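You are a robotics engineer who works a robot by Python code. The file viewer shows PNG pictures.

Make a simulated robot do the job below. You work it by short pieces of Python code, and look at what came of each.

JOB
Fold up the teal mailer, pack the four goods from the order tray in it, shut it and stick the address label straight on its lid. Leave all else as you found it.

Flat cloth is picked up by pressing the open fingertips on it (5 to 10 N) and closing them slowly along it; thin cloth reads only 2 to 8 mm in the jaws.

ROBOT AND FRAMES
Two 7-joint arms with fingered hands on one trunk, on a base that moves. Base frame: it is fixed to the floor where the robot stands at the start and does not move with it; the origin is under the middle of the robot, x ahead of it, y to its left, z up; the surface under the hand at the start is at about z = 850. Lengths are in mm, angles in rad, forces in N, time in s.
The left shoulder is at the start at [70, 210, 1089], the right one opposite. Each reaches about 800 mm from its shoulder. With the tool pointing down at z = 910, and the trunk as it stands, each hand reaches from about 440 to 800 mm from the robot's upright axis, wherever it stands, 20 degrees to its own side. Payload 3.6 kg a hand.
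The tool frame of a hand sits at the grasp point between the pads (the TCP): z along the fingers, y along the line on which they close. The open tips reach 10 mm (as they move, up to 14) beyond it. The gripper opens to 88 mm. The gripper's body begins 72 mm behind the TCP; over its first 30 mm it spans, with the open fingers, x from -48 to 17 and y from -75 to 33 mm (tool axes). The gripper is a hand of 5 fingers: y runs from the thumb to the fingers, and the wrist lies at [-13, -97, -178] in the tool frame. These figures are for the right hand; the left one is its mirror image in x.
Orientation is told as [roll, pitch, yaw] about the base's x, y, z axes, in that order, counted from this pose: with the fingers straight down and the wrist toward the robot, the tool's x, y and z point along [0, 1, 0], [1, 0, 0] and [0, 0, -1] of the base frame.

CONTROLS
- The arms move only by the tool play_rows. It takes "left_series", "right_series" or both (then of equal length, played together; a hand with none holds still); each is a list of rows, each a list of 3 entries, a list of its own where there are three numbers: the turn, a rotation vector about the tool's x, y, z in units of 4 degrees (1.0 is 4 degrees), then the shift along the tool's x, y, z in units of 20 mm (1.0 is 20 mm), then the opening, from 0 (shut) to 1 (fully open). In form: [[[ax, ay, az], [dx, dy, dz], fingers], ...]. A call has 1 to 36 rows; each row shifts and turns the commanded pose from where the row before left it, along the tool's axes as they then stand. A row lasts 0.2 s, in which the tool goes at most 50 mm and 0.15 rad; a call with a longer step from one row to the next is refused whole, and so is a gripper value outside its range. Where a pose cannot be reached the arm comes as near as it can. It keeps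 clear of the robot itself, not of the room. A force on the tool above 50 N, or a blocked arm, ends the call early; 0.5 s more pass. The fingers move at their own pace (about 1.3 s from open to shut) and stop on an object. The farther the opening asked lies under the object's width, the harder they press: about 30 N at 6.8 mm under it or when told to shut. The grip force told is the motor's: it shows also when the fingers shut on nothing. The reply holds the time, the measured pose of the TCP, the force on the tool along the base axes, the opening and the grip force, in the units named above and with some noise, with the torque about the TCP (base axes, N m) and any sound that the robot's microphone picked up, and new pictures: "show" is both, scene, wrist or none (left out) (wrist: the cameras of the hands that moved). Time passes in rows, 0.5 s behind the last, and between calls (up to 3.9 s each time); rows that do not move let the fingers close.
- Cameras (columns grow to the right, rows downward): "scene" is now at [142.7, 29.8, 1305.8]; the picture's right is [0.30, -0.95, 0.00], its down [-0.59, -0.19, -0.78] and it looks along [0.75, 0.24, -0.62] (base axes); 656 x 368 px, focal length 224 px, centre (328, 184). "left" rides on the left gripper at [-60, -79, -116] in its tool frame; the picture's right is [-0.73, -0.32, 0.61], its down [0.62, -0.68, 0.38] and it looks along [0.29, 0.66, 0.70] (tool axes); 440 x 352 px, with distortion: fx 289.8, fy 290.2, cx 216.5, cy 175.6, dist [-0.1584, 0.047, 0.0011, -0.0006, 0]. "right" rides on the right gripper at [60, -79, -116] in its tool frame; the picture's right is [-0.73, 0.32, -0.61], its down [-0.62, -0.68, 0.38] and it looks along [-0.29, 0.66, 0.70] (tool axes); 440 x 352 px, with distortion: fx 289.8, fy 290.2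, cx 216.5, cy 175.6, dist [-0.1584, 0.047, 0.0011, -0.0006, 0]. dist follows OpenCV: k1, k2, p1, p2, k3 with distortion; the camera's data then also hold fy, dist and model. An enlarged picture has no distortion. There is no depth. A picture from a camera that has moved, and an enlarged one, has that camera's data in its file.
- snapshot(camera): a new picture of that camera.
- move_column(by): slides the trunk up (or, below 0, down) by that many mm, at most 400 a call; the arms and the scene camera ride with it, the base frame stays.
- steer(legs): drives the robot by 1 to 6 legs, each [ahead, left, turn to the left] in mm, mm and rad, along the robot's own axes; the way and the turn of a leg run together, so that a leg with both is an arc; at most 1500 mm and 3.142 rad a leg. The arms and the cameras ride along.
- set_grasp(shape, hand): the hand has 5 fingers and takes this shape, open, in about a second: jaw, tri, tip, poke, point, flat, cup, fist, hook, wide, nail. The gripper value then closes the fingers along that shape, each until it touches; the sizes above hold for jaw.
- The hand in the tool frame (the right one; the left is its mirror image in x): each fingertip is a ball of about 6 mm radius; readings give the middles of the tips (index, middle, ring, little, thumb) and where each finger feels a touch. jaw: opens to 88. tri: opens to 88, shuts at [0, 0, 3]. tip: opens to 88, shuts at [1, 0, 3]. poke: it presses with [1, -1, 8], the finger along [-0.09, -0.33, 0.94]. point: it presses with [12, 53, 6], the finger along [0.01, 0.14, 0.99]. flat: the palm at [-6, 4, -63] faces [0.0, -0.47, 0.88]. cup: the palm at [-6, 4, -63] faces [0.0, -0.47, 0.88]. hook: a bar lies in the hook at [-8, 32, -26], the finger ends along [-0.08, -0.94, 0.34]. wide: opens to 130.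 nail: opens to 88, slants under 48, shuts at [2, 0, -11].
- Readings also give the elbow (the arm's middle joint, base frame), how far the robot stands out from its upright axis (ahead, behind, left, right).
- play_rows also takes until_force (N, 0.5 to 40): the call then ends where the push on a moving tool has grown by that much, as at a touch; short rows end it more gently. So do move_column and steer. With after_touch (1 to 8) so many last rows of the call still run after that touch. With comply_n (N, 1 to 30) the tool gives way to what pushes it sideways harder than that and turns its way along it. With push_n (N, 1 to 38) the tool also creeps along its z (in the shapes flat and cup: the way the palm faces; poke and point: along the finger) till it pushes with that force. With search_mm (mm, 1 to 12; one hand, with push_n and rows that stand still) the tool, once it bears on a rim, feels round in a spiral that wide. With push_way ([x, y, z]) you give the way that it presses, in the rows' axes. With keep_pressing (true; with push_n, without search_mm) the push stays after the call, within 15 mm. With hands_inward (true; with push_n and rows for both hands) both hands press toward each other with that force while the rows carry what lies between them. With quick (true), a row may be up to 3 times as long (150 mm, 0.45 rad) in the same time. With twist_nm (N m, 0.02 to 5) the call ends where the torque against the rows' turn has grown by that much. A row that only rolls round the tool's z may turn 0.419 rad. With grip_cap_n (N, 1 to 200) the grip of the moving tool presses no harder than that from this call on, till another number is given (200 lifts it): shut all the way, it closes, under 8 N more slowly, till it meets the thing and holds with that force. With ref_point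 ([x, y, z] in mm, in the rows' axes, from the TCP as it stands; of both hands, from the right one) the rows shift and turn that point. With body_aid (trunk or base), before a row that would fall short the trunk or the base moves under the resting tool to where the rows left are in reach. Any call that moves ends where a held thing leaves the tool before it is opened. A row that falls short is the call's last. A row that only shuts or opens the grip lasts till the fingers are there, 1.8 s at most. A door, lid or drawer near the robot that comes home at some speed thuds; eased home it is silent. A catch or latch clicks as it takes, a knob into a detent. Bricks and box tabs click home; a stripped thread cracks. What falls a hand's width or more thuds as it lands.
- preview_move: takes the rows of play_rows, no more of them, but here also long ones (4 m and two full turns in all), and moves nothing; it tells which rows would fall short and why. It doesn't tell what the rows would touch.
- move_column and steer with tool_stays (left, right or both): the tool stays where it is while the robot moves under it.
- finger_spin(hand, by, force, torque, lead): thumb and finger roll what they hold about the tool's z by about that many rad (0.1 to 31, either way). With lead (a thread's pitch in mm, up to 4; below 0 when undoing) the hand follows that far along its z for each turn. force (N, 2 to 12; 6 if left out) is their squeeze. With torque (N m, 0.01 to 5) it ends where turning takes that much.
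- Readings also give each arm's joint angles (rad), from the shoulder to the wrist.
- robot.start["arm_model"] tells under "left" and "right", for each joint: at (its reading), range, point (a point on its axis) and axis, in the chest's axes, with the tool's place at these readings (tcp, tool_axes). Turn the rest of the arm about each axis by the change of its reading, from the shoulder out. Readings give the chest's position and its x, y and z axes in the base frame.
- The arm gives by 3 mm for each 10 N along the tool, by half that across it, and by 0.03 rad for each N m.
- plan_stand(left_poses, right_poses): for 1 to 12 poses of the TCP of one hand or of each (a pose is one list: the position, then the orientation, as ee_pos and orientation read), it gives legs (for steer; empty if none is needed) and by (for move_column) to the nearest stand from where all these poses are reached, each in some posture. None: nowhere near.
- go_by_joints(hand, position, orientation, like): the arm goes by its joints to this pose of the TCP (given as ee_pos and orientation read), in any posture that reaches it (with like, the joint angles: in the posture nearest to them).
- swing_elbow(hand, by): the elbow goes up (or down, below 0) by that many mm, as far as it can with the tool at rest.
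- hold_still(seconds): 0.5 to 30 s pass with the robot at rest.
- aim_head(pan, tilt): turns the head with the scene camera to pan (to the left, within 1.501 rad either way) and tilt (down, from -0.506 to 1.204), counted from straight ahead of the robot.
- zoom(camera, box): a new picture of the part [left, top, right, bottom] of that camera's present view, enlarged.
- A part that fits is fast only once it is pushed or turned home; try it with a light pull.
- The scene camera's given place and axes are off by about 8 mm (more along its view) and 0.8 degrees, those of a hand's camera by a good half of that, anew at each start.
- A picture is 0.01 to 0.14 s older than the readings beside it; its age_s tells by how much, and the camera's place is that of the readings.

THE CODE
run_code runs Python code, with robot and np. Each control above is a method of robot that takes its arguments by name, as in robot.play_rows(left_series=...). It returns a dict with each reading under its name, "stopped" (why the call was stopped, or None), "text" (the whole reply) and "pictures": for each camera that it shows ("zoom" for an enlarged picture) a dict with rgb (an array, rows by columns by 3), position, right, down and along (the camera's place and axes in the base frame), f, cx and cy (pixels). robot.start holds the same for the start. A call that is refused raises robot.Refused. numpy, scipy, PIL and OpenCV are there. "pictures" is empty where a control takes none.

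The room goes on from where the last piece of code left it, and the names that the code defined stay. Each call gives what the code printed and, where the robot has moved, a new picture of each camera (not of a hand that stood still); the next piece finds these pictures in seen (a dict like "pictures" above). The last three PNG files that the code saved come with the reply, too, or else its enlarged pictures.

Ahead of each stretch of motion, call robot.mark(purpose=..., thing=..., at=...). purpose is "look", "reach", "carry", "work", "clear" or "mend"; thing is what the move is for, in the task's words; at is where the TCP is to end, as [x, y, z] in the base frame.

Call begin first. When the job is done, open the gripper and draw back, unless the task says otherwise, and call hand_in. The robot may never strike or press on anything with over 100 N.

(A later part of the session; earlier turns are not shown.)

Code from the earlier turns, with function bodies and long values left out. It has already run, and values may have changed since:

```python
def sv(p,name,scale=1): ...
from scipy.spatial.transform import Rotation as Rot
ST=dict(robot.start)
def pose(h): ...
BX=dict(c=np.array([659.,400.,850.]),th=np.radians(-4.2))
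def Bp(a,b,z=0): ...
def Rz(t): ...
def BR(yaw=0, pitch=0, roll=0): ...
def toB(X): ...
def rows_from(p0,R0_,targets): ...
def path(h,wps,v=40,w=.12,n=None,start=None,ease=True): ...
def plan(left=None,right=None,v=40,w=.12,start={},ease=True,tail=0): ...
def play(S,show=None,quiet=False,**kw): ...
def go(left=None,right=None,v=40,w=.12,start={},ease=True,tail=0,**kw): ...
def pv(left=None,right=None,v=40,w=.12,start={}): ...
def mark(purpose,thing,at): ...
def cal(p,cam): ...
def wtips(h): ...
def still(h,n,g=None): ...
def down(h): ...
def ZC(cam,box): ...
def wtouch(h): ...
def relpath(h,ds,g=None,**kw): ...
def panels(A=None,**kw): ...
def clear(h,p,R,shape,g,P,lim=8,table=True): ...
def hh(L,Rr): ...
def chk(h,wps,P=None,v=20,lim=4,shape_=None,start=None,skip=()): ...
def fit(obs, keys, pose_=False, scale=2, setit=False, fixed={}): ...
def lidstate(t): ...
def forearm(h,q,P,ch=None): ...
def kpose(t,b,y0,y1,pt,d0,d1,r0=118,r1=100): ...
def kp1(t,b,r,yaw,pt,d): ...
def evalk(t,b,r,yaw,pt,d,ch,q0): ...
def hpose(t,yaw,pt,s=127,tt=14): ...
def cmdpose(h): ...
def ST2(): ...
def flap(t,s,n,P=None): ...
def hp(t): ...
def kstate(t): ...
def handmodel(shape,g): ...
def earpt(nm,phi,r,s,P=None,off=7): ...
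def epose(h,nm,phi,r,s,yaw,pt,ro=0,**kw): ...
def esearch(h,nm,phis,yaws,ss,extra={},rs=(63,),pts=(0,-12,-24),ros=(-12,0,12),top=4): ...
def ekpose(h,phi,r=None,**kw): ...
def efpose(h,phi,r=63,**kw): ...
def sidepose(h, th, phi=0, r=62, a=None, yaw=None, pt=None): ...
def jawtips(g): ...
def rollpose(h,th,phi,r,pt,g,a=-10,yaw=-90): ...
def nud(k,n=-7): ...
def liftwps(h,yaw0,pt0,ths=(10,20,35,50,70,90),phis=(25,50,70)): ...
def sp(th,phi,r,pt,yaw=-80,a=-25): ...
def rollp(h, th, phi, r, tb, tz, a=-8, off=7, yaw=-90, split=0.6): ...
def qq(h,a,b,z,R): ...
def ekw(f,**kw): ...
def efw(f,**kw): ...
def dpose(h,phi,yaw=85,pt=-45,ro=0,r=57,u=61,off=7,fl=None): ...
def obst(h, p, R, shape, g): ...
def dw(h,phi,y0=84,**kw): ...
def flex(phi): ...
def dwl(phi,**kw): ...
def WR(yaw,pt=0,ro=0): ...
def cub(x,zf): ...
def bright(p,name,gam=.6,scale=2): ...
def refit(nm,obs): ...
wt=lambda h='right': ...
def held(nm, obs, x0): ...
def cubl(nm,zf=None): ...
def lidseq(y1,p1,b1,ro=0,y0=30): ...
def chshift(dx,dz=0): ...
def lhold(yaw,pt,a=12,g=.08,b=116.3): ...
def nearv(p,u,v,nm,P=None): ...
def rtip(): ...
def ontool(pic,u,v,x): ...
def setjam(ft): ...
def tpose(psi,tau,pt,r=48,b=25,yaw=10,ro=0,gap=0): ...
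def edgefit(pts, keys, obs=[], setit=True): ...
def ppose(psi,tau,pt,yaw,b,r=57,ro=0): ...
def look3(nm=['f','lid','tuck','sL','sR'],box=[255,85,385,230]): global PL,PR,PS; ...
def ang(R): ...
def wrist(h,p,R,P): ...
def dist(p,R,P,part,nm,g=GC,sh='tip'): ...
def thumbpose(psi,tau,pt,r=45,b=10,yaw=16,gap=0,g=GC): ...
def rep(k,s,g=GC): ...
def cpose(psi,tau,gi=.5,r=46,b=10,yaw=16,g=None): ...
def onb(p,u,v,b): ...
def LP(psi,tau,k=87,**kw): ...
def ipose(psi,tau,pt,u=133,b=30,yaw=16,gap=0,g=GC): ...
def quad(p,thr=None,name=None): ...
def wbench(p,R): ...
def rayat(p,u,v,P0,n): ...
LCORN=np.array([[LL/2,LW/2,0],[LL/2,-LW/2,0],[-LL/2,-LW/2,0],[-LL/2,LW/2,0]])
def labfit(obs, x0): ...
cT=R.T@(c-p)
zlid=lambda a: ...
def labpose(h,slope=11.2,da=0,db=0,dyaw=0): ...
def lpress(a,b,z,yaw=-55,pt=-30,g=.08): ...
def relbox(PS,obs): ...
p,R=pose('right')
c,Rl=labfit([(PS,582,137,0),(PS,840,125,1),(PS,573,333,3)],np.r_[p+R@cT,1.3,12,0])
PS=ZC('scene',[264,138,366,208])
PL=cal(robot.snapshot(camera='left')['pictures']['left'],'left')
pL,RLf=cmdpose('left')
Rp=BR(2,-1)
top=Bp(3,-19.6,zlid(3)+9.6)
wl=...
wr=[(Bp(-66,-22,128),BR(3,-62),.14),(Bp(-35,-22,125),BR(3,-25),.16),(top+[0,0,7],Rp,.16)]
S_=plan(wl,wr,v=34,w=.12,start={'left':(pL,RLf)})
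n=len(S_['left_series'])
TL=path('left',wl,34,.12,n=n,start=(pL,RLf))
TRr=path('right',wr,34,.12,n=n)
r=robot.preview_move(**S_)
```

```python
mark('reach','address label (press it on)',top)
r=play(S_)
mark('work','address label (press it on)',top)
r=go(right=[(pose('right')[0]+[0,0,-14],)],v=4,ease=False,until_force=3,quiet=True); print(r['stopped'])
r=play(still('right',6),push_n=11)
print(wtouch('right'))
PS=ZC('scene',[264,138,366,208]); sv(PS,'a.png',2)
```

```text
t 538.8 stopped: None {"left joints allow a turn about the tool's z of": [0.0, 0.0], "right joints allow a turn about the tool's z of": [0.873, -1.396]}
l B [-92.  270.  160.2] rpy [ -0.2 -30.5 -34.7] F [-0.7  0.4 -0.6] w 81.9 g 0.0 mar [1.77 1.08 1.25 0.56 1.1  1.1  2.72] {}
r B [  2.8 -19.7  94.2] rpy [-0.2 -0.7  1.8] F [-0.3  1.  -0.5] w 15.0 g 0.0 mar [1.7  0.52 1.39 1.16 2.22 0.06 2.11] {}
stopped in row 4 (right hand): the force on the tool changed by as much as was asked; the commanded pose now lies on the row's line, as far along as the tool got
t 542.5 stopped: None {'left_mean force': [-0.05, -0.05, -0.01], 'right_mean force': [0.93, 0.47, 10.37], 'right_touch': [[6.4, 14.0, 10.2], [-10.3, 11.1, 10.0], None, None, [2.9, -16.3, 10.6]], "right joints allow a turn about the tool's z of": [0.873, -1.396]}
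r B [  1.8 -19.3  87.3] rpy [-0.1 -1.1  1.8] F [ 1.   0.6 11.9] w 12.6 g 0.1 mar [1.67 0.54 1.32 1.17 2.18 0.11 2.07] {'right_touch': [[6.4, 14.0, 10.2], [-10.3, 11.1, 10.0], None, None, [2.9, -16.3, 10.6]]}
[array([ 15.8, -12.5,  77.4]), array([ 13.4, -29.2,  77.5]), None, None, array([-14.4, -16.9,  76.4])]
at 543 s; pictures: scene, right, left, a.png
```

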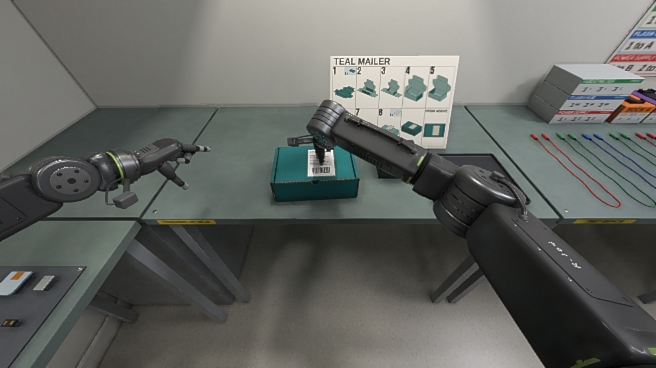

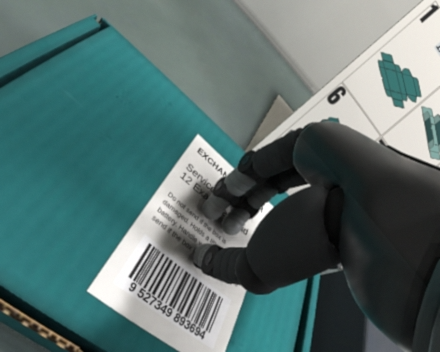

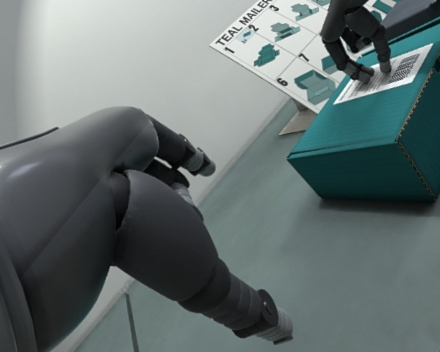

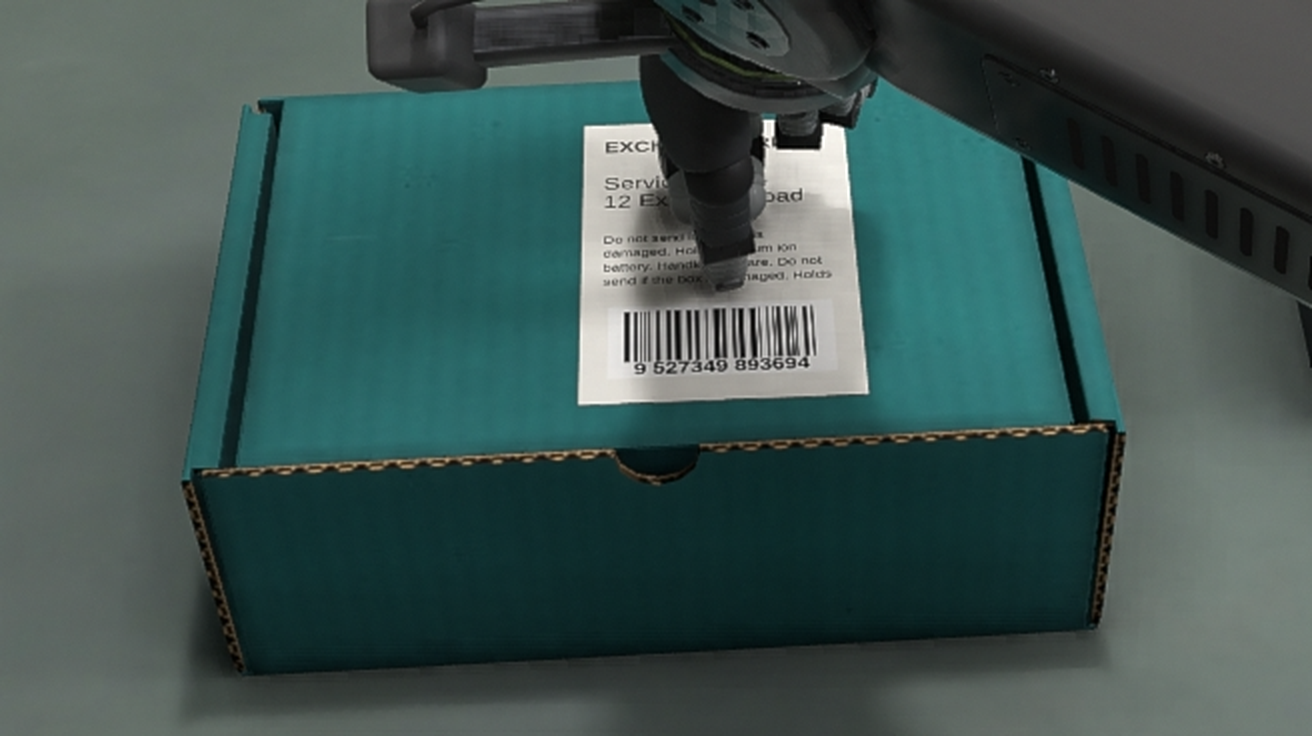

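```python
mark('work','address label (smooth it)',pose('right')[0])
r=play({'right_series':[[[0,0,0],[0,0,0],g] for g in(.28,.4,.52,.64,.76,.86,.86,.86,.86)]},push_n=9)
print(wtouch('right'))
PS=ZC('scene',[264,138,366,208]); sv(PS,'a.png',2)
```

```text
t 547.2 stopped: None {'left_mean force': [-0.03, -0.02, -0.01], 'right_mean force': [-1.44, -0.21, 9.49], 'right_touch': [None, [-9.0, 41.3, 10.3], None, None, [2.9, -38.8, 10.2]], "right joints allow a turn about the tool's z of": [0.873, -1.396]}
r B [  1.4 -19.   87.1] rpy [-0.1 -1.3  1.9] F [-0.4  1.3 10. ] w 70.3 g 2.2 mar [1.67 0.54 1.32 1.17 2.17 0.1  2.07] {'right_touch': [None, [-9.0, 41.3, 10.3], None, None, [2.9, -38.8, 10.2]]}
[None, array([ 43.2, -26.6,  77.7]), None, None, array([-37.3, -17.4,  76. ])]
at 548 s; pictures: scene, right, a.png
```

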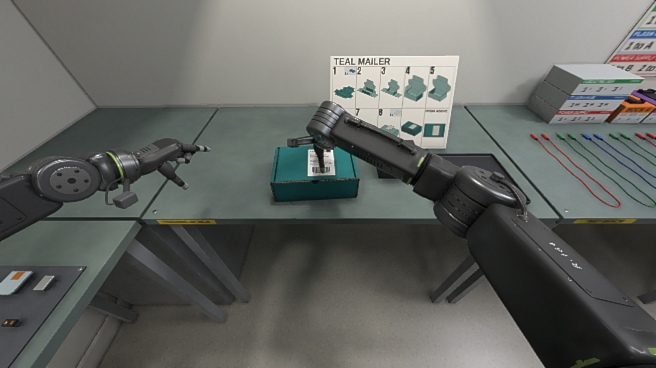

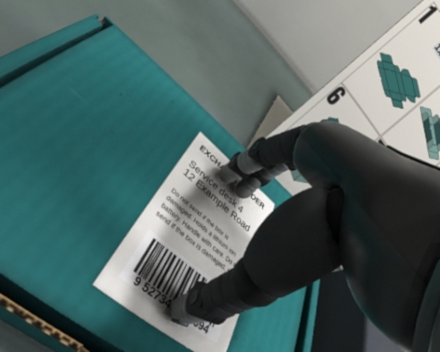

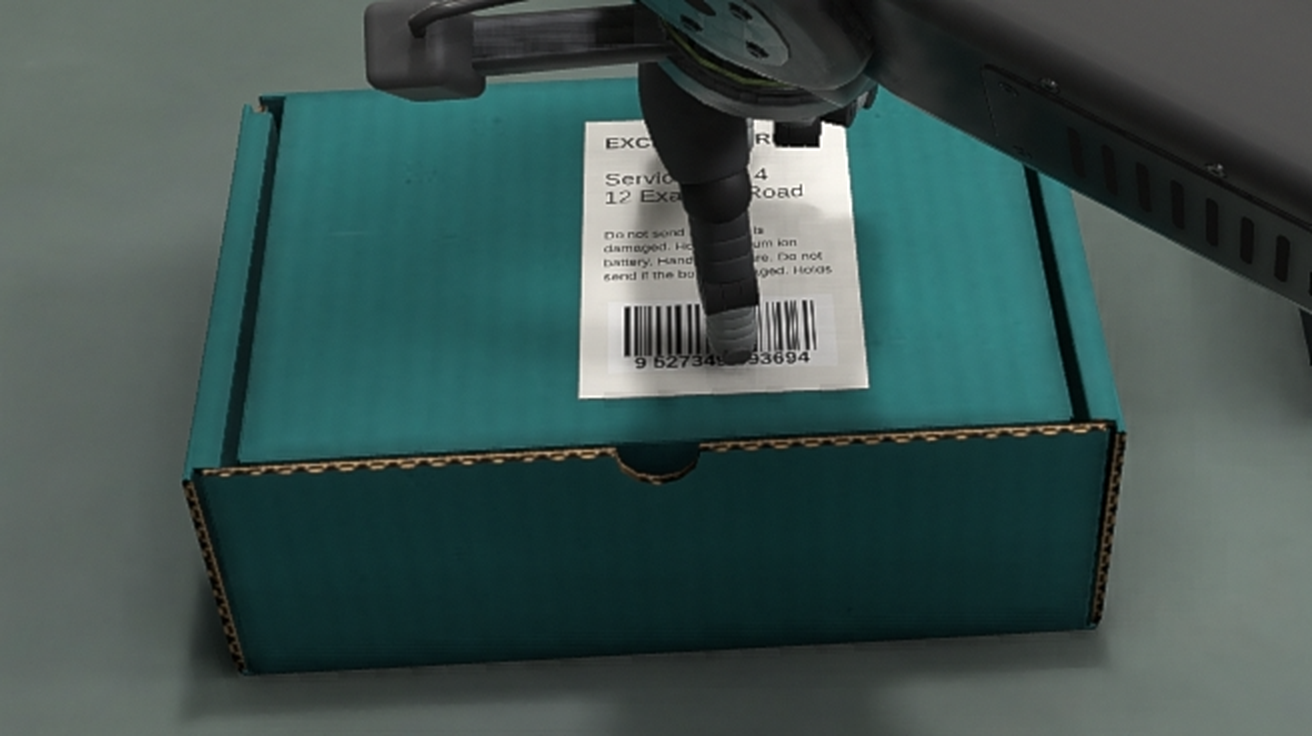

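```python
mark('work','teal mailer (lid)',pose('right')[0]+[-4,0,0])
r=relpath('right',[(-1.5,0,0),(-1.5,0,0),(-1.5,0,0),(0,0,0)],push_n=9)
PS=ZC('scene',[264,138,366,208]); sv(PS,'a.png',2)
p,R=cmdpose('right')
wr=[(p+[0,0,18],R,.86),(np.array([560,130,1005.]),WR(4,-16),1.),(np.array([490,0,1030.]),WR(6,-30),1.)]
chk('right',wr,lim=5,start=(p,R)); pv(right=wr,start={'right':(p,R)})
```

```text
t 549.8 stopped: None {'right_touch': [[9.1, 42.3, 8.7], [-8.9, 44.7, 9.3], None, None, [-0.4, -40.8, 8.6]], "right joints allow a turn about the tool's z of": [1.047, -1.396]}
r B [ -0.9 -20.5  88. ] rpy [-0.2 -1.5  1.8] F [-0.8  0.1  8.4] w 73.2 g 1.1 mar [1.68 0.55 1.31 1.2  2.19 0.09 2.05] {'right_touch': [[9.1, 42.3, 8.7], [-8.9, 44.7, 9.3], None, None, [-0.4, -40.8, 8.6]]}
right 15 []
8 rows: every row is in reach
right fingertips at the last pose, as now bent (base frame): [[528.0, 11.0, 1046.0], [530.0, -3.0, 1047.0], [464.0, -24.0, 1067.0], [462.0, -34.0, 1071.0], [454.0, -4.0, 1005.0]]
at 551 s; pictures: scene, right, a.png
```

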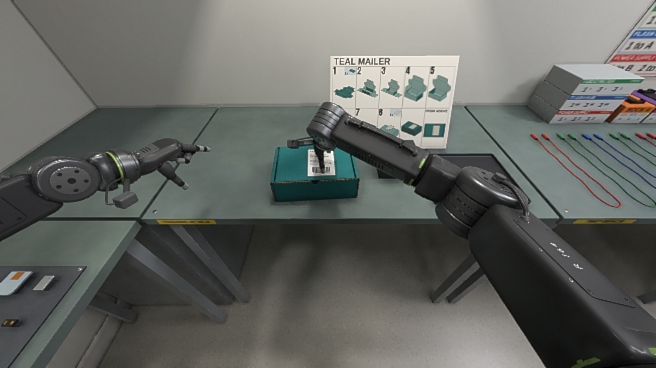

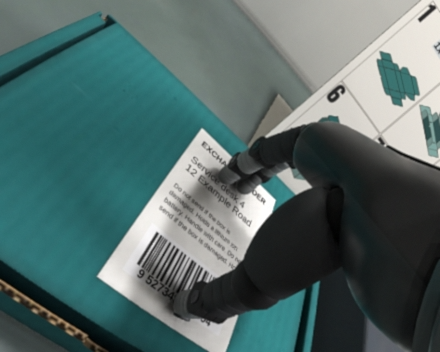

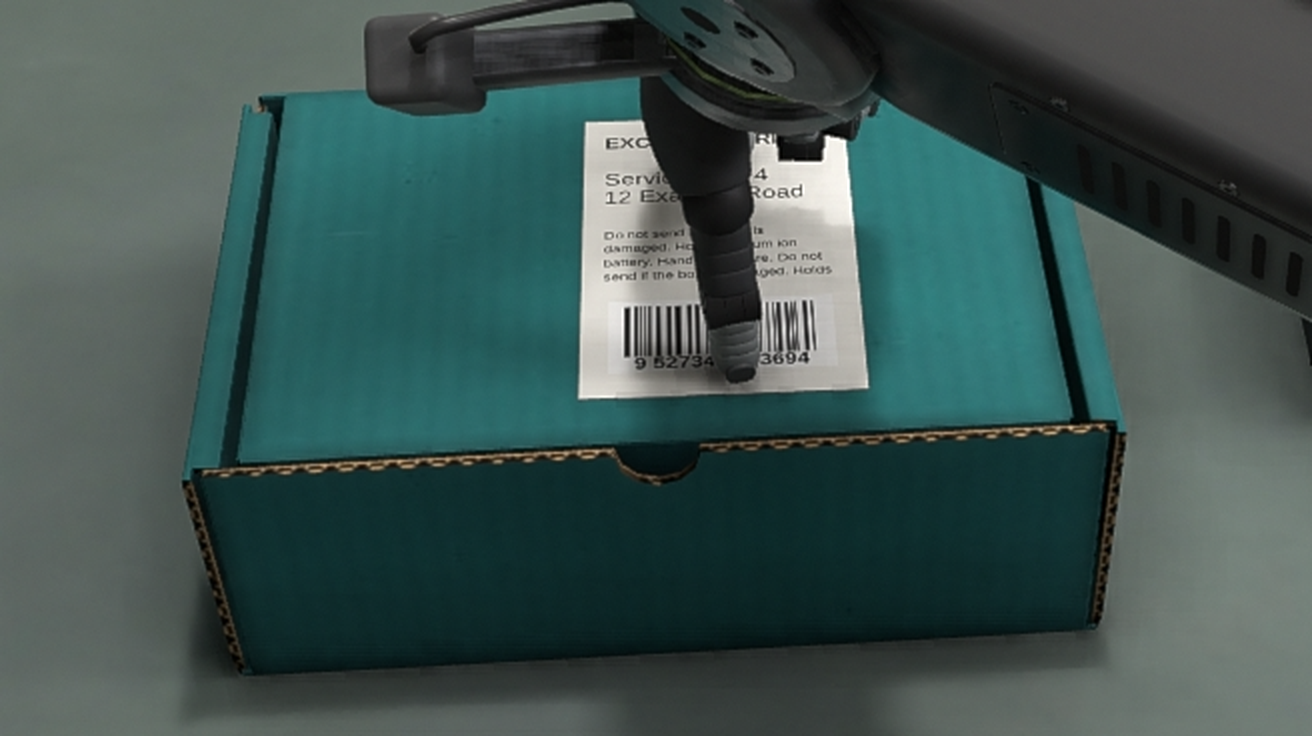

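```python
mark('work','teal mailer (lid)',pose('right')[0]+[-8,0,0])
r=relpath('right',[(-2,0,0)]*4+[(0,0,0)]*2,push_n=9)
PS=ZC('scene',[264,138,366,208]); sv(PS,'a.png',2)
```

```text
t 553.5 stopped: None {'left_mean force': [0.2, 0.27, 0.38], 'right_mean force': [1.63, -0.11, 8.96], 'right_touch': [[9.4, 42.7, 9.1], [-9.2, 43.5, 9.9], None, None, [3.6, -39.4, 9.7]], "right joints allow a turn about the tool's z of": [1.047, -1.396]}
r B [-10.1 -19.6  87.9] rpy [-0.1 -1.5  1.9] F [ 0.1  0.3 10. ] w 73.8 g 4.2 mar [1.68 0.57 1.31 1.23 2.19 0.07 2.04] {'right_touch': [[9.4, 42.7, 9.1], [-9.2, 43.5, 9.9], None, None, [3.6, -39.4, 9.7]]}
at 554 s; pictures: scene, right, a.png
```

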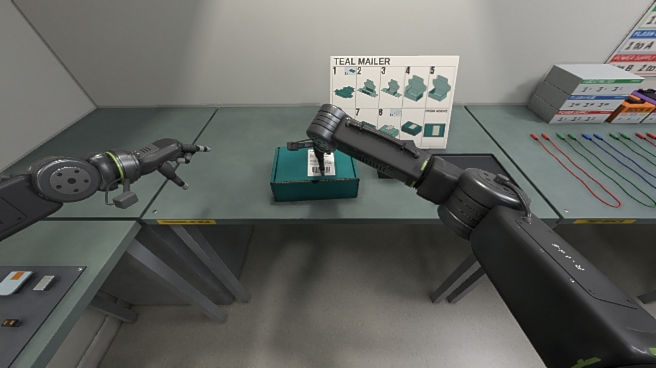

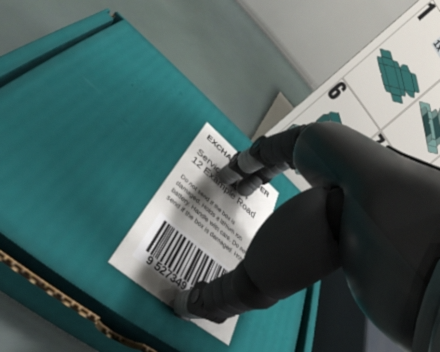

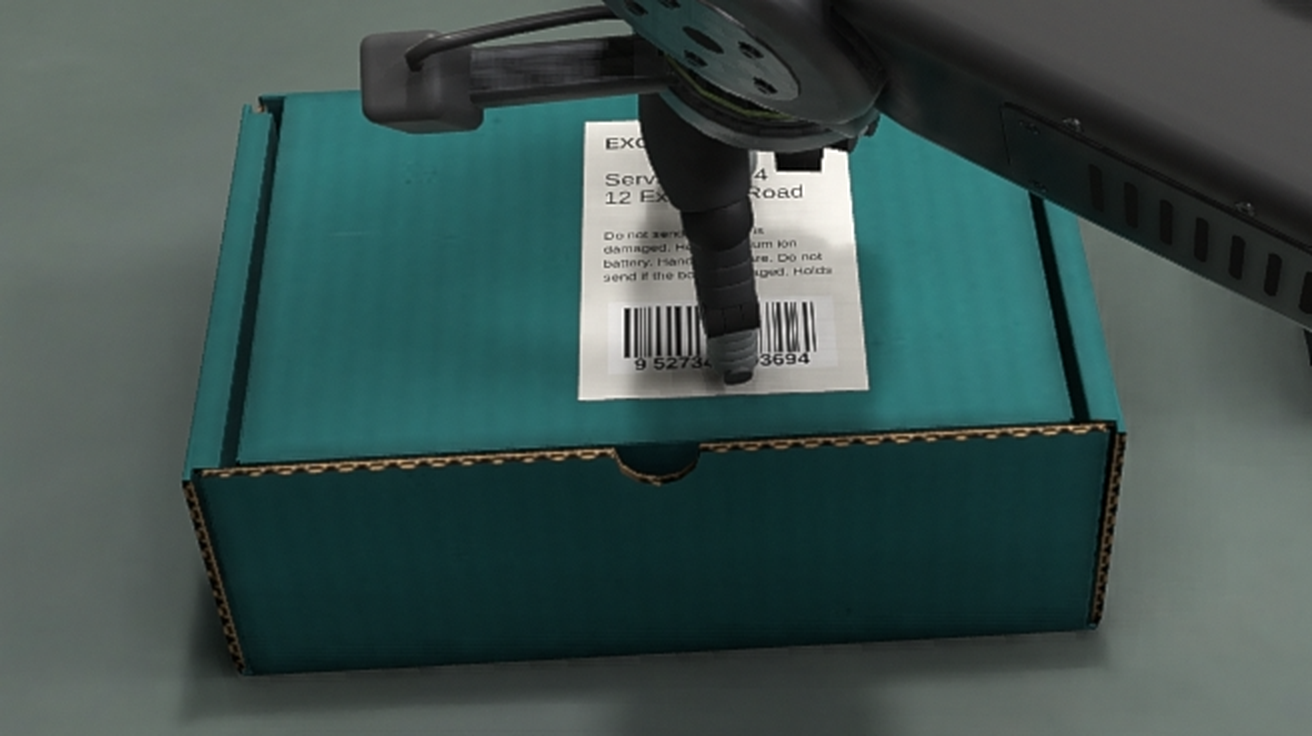

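```python
mark('clear','address label',pose('right')[0]+[0,0,22])
r=relpath('right',[(0,0,8),(0,0,10),(0,0,7)])
PS=ZC('scene',[264,138,366,208]); sv(PS,'a.png',2)
ZL=ZC('left',[275,70,440,202]); bright(ZL,'b.png',.6)
PR=cal(robot.snapshot(camera='right')['pictures']['right'],'right'); bright(PR,'c.png',.7)
```

```text
t 556.0 stopped: None {"right joints allow a turn about the tool's z of": [1.047, -1.396]}
r B [-10.2 -20.  106.7] rpy [-0.2 -0.6  1.8] F [ 0.4  0.1 -0.7] w 74.1 g 0.0 mar [1.6  0.58 1.24 1.23 2.09 0.07 2.01] {}
at 558 s; pictures: scene, right, a.png, b.png, c.png
```

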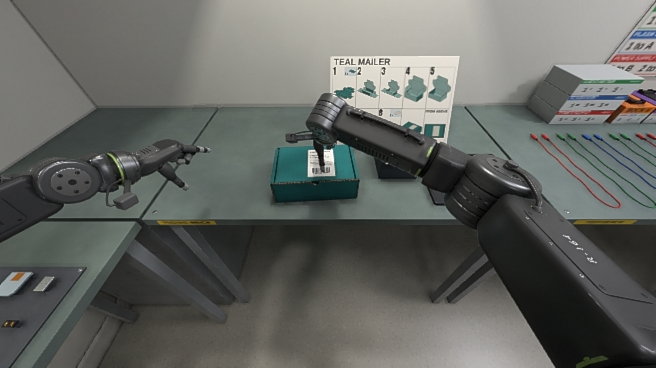

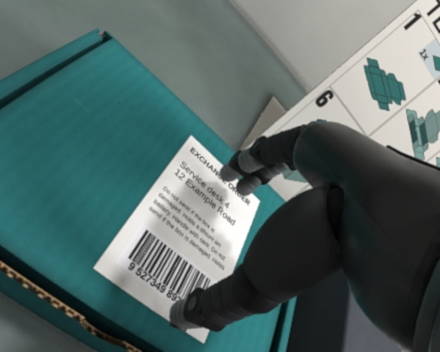

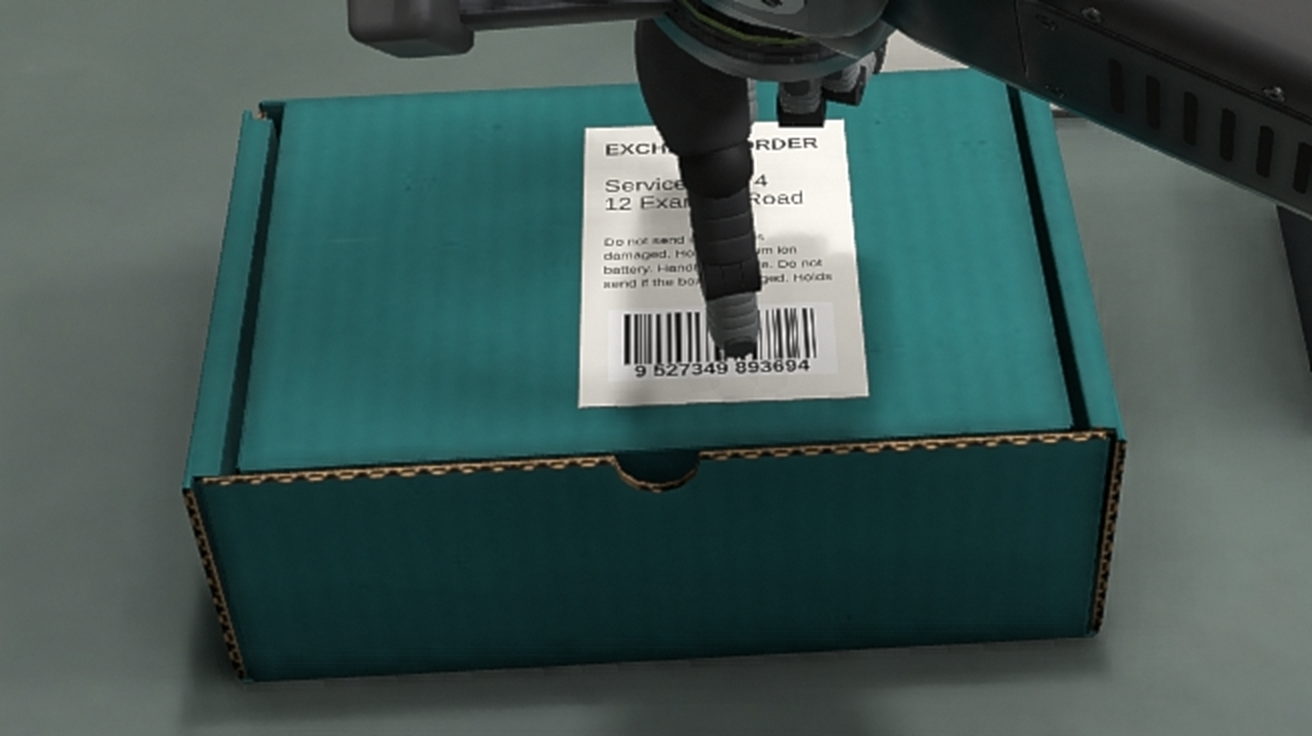

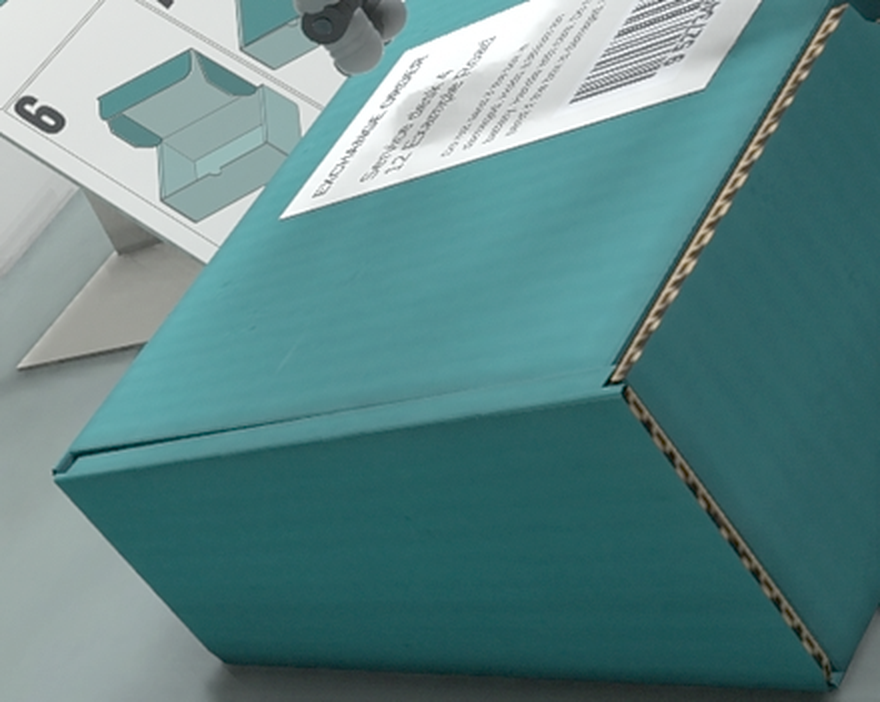

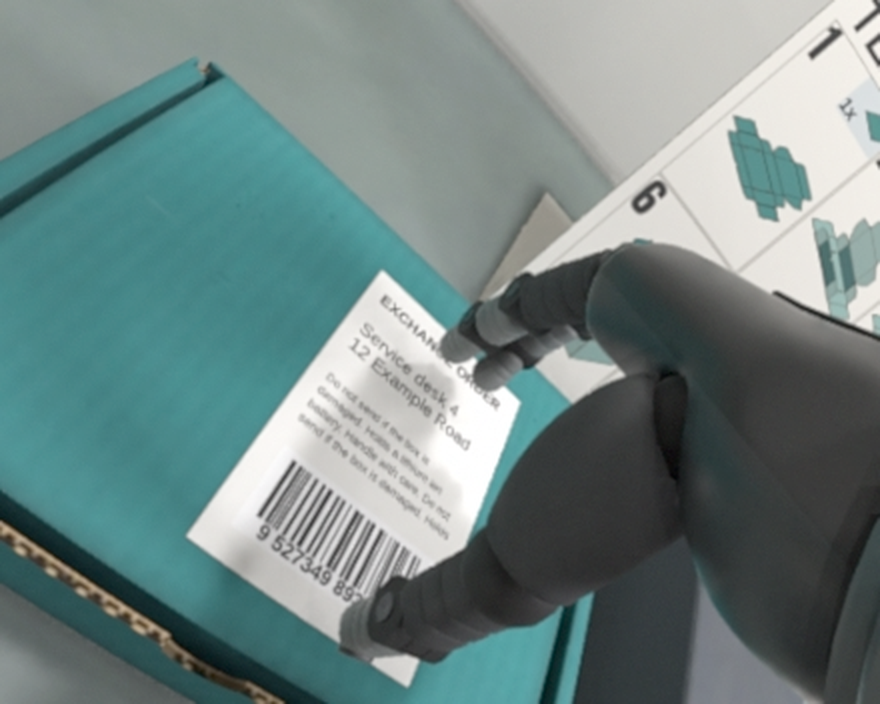

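```python
z1=ZC('right',[70,15,140,71]); bright(z1,'a.png',.6)
z2=ZC('left',[276,146,312,175]); bright(z2,'b.png',.6)
z3=ZC('left',[372,125,412,157]); bright(z3,'c.png',.6)
obs=[(PS,204,481,'f',1),(PS,1107,434,'f',2),(PS,250,680,'f',0),(PS,1087,635,'f',3),(PS,187,490,'sL',2),(PS,248,114,'sL',1),(PS,1122,440,'sR',1),(PS,286,104,'lid',3),(ZL,57,481,'sL',1),(ZL,226,662,'sL',0),(ZL,624,390,'sL',2),(ZL,831,684,'sL',3),(ZL,79,454,'lid',3),(PR,194,61,'sL',1),(PR,224,78,'lid',3)]
fit(obs,['k','f'],pose_=True,setit=True)
c,Rl=labfit([(PS,585,128,0),(PS,844,119,1),(PS,869,396,2),(PS,579,408,3),(ZL,280,218,0),(ZL,703,90,3),(PR,384,269,0),(PR,187,537,3),(PR,409,687,2)],np.r_[Bp(5,-20,78),1.3,-1,0])
print([toB(c+Rl@k).round(1) for k in LCORN],toB(c),np.degrees(BX['th']))
```

```text
{'k': 86.9, 'f': 91.6} pose [ 0.37 -0.01  0.09] res mm [0.1 0.2 1.7 1.  0.8 0.5 0.7 0.8 0.7 1.9 0.7 2.5 2.5 1.1 0.7]
label [606.8 213.4 927.8   0.3  -1.8   0.3] res [0.4 0.2 0.4 0.4 1.9 0.3 0.7 0.7 1.1]
[array([61.9, 17.9, 79.8]), array([ 60.5, -58.1,  79.5]), array([-53.8, -56. ,  75.9]), array([-52.3,  20.1,  76.2])] [  4.07 -19.01  77.85] 1.4213667444952944
at 561 s; pictures: a.png, b.png, c.png
```

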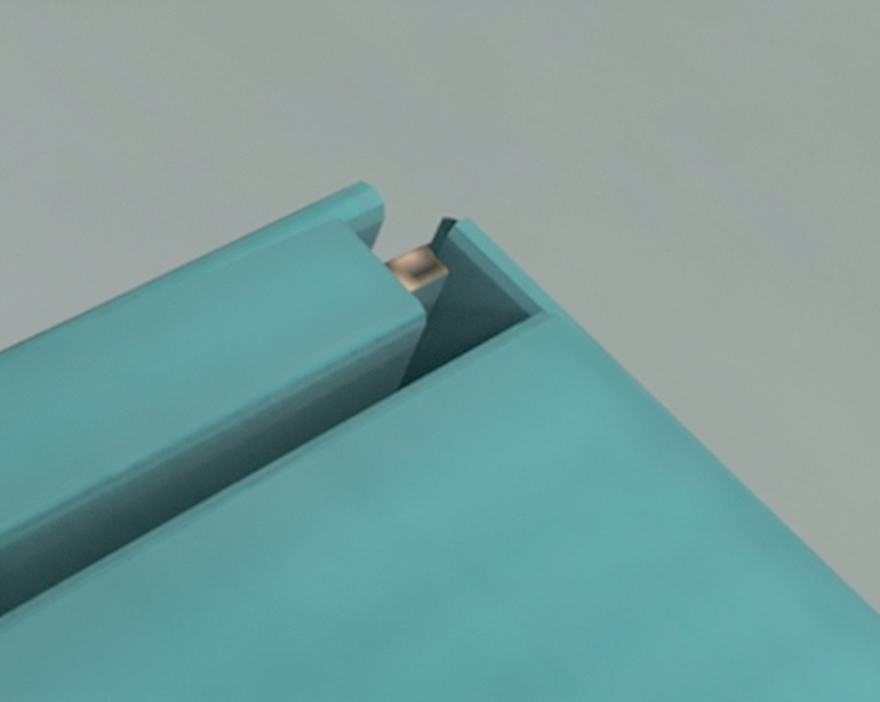

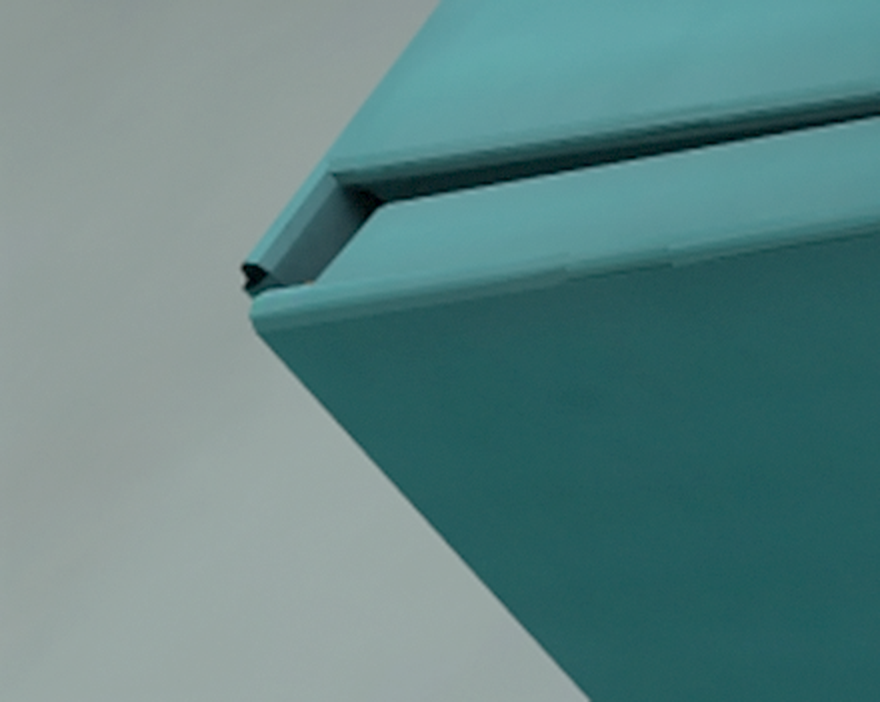

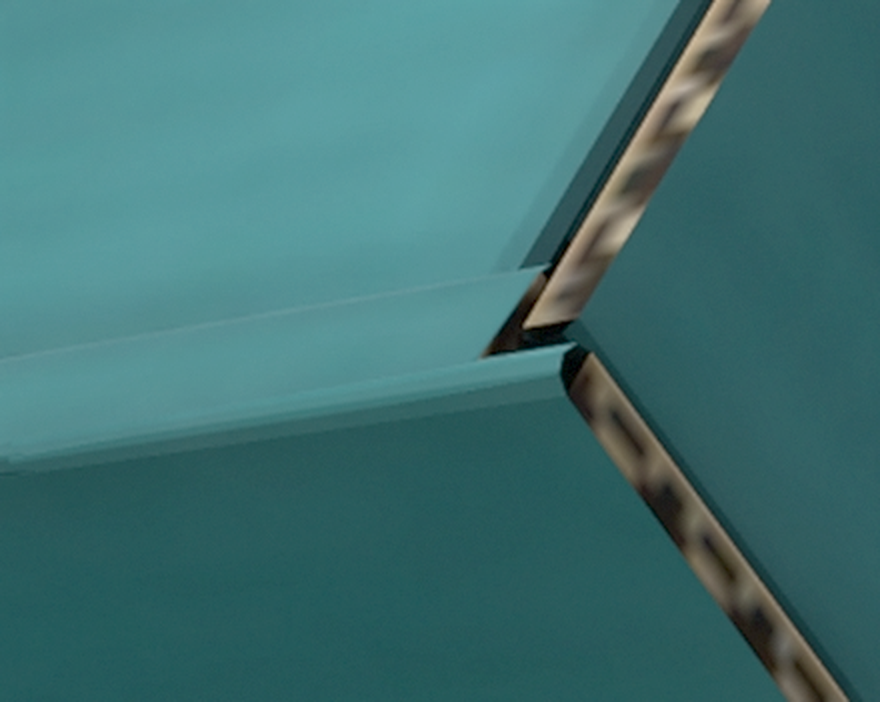

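```python
Rp=pose('right')[1]; zt=88.3
for b in(5.5,-44):
    tp=Bp(3.5,b,zt); mark('work','address label (press its corners)',tp)
    p,R=cmdpose('right')
    wr=([(p+[0,0,9],Rp,.9)] if b<0 else [])+[(tp+[0,0,(9 if b<0 else 8)],Rp,.9),(tp+[0,0,3.5],Rp,.9)]
    r=go(right=wr,v=14,start={'right':(p,R)},quiet=True)
    r=go(right=[(pose('right')[0]+[0,0,-10],)],v=4,ease=False,until_force=3,quiet=True); print(r['stopped'] and 'touch')
    if not r['stopped']: break
    r=play(still('right',5),push_n=12); print(wtouch('right'))
    if r['stopped']: break
PS=ZC('scene',[264,138,366,208]); sv(PS,'a.png',2)
```

```text
touch
t 565.5 stopped: None {'left_mean force': [0.02, 0.11, 0.05], 'right_mean force': [-1.69, -0.97, 7.87], 'right_touch': [None, [-8.2, 47.5, 8.8], None, None, None], "right joints allow a turn about the tool's z of": [0.873, -1.222]}
r B [ 4.7  6.  87.7] rpy [-0.3 -1.8  1.6] F [-1.6 -1.6 11.3] w 77.0 g 0.2 mar [1.56 0.48 1.13 1.09 2.06 0.18 1.98] {'right_touch': [None, [-8.2, 47.5, 8.8], None, None, None]}
[None, array([52.6, -0.9, 80.4]), None, None, None]
touch
t 570.6 stopped: None {'left_mean force': [-0.23, 0.01, 0.0], 'right_mean force': [-0.3, -0.04, 6.86], 'right_touch': [None, [-8.7, 47.3, 9.1], None, None, None], "right joints allow a turn about the tool's z of": [1.047, -1.396]}
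r B [  3.4 -43.3  86.7] rpy [ 0.1 -0.5  1.7] F [-1.7 -0.2 11.6] w 76.0 g 0.0 mar [1.54 0.63 1.09 1.2  1.99 0.22 1.99] {'right_touch': [None, [-8.7, 47.3, 9.1], None, None, None]}
[None, array([ 51. , -50.6,  78. ]), None, None, None]
at 571 s; pictures: scene, right, a.png
```

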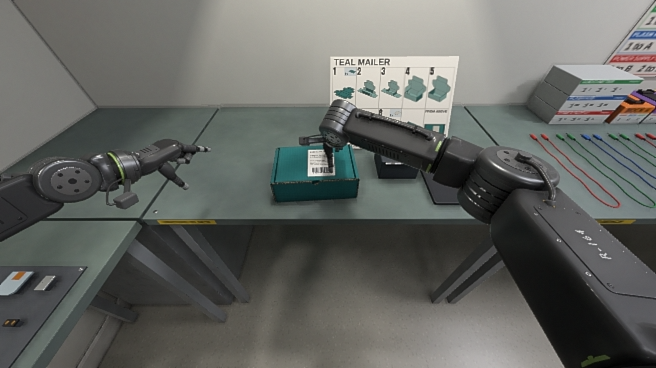

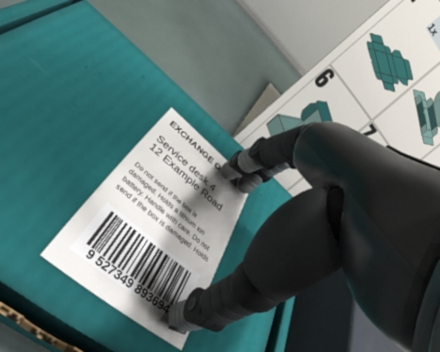

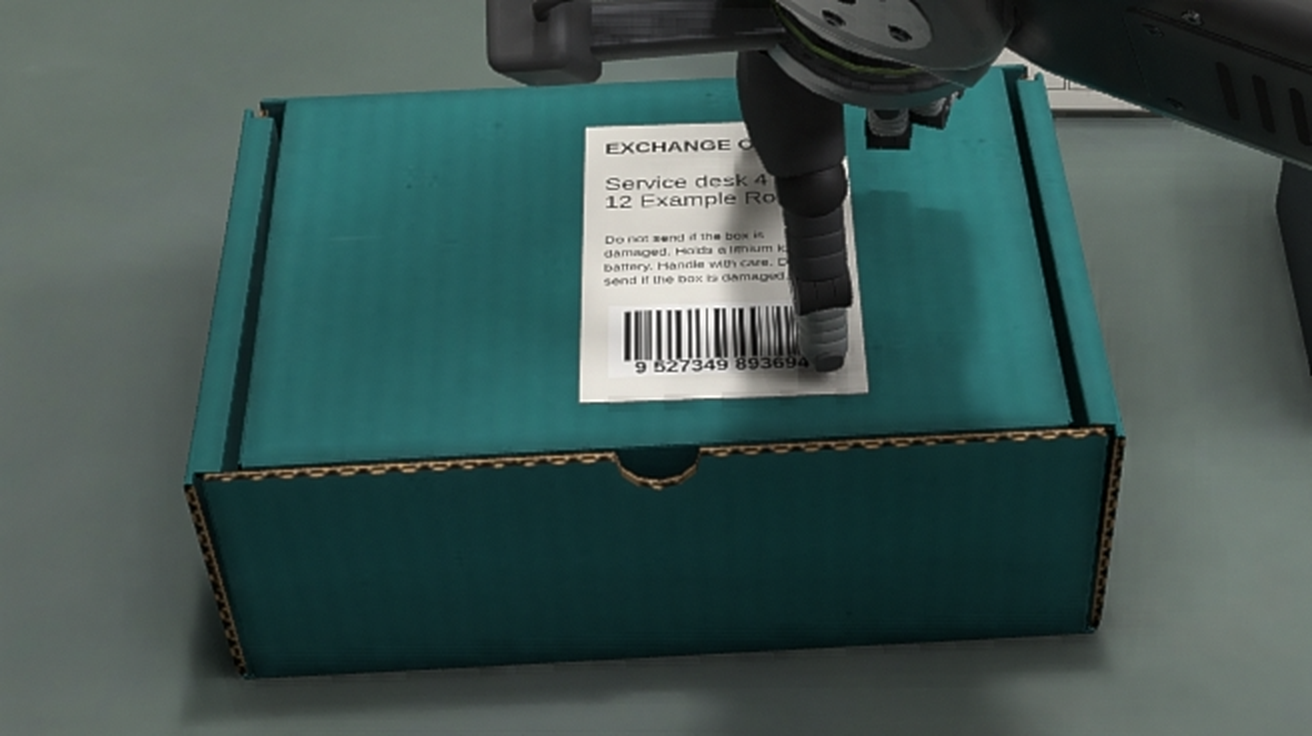

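```python
p,R=cmdpose('right'); piv=np.array(wtips('right')[1])
Rm=Rz(BX['th'])@Rot.from_euler('y',-4.5,degrees=True).as_matrix()@Rz(-BX['th'])
p1=piv+Rm@(p-piv)+[0,0,1.5]; R1=Rm@R; print(ang(R1),toB(p1).round(1),toB(p).round(1))
d=Rz(BX['th'])@np.array([0,48,0])
mark('work','address label (rub its near edge)',p1+d)
S_={'right_series':rows_from(p,R,path('right',[(p1,R1,.9)],v=5,w=.04,start=(p,R),n=3)+[(p1,R1,.9)]+[(p1+d*t,R1,.9) for t in(.08,.24,.42,.6,.78,.93,1,1)])}
r=play(S_,push_n=10,push_way=down('right')); print(wtouch('right'))
PS=ZC('scene',[264,138,366,208]); sv(PS,'a.png',2)
```

```text
(1.5, -5.0) [  4.1 -43.3  80.8] [  3.7 -43.3  82.9]
t 574.8 stopped: None {'right_touch': [None, [-10.0, 47.0, 9.9], None, None, [1.9, -51.6, 6.8]], "right joints allow a turn about the tool's z of": [0.873, -1.396]}
r B [ 2.4  2.8 86.4] rpy [-0.1 -3.6  1.8] F [-0.8 -3.5 10.5] w 76.1 g 0.2 mar [1.55 0.51 1.09 1.15 2.08 0.21 1.92] {'right_touch': [None, [-10.0, 47.0, 9.9], None, None, [1.9, -51.6, 6.8]]}
[None, array([50.2, -5.7, 79.5]), None, None, array([-48.7,   3. ,  76.4])]
at 575 s; pictures: scene, right, a.png
```

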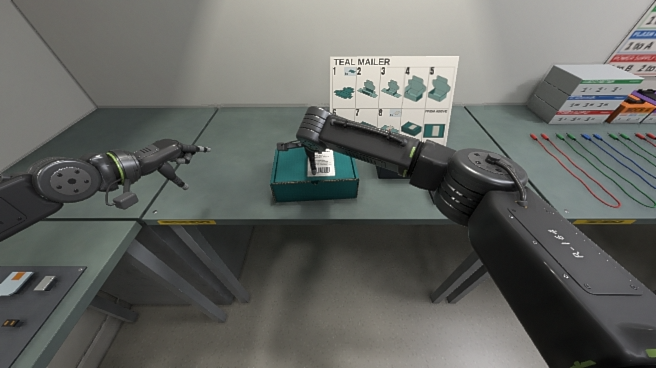

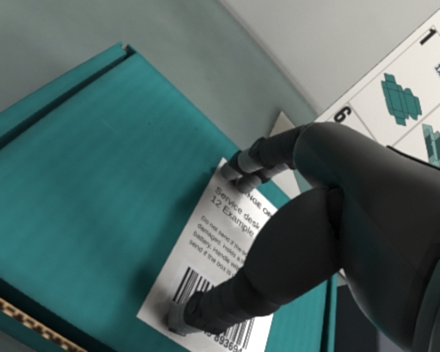

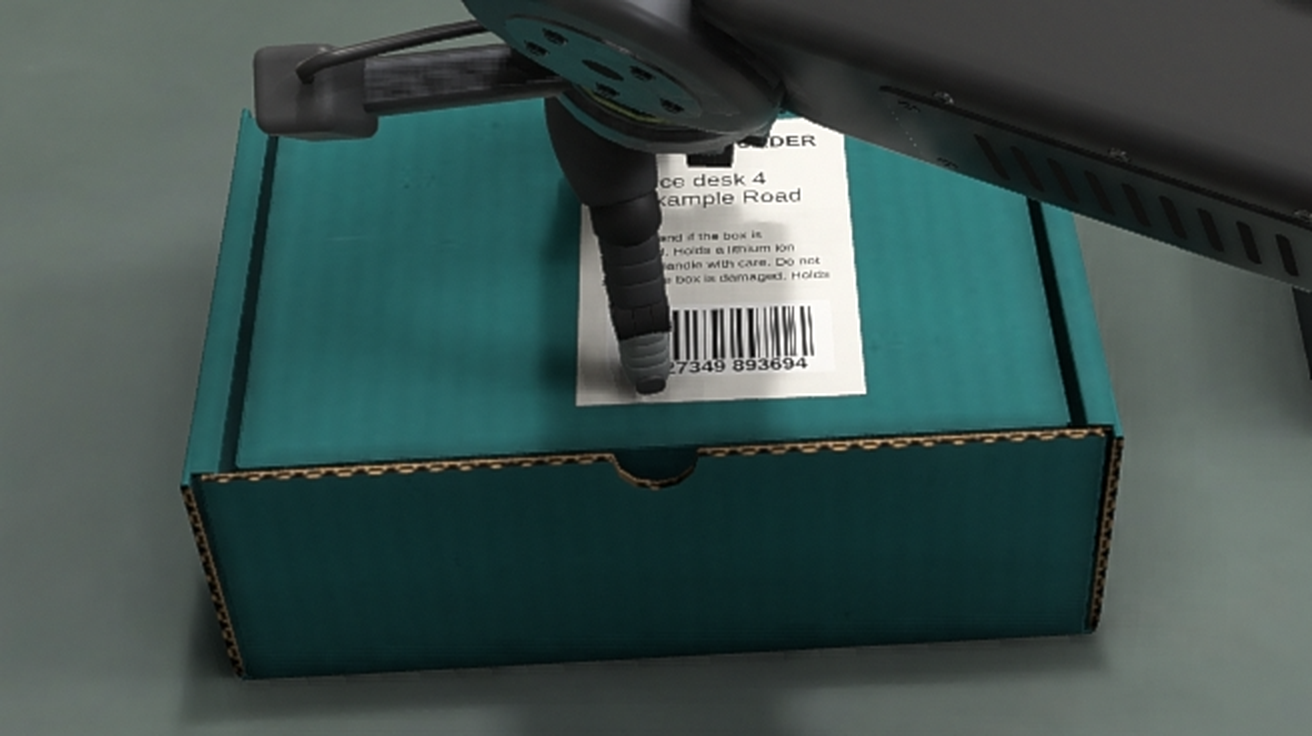

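```python
p,R=cmdpose('right')
wr=[(p+[0,-1,24],R,.9),(np.array([555,130,1000.]),WR(5,-18),1.),(np.array([480,-50,1020.]),WR(8,-32),1.)]
T=chk('right',wr,lim=5,start=(p,R)); print(min(obst('right',t[0],t[1],'tri',t[2])['disp'] for t in T))
r=pv(right=wr,start={'right':(p,R)})
if 'every row' in r['text']:
    mark('clear','teal mailer',wr[-1][0])
    r=go(right=wr,v=36,start={'right':(p,R)})
    PS=ZC('scene',[264,138,366,208]); sv(PS,'a.png',2)
    sv(ZC('scene',[240,45,560,225]),'b.png',2)
    ZL=ZC('left',[275,50,440,202]); bright(ZL,'c.png',.7)
```

```text
right 19 []
102
10 rows: every row is in reach
right fingertips at the last pose, as now bent (base frame): [[518.0, -37.0, 1038.0], [520.0, -51.0, 1038.0], [453.0, -74.0, 1052.0], [450.0, -83.0, 1057.0], [441.0, -54.0, 990.0]]
t 580.6 stopped: None {"right joints allow a turn about the tool's z of": [0.524, -0.349]}
r B [-130.1 -279.9  166.7] rpy [ -0.1 -32.4   6.4] F [-0.4  0.1 -0.5] w 86.0 g 0.1 mar [1.67 1.22 1.14 0.23 2.53 0.61 1.72] {}
at 583 s; pictures: scene, right, a.png, b.png, c.png
```

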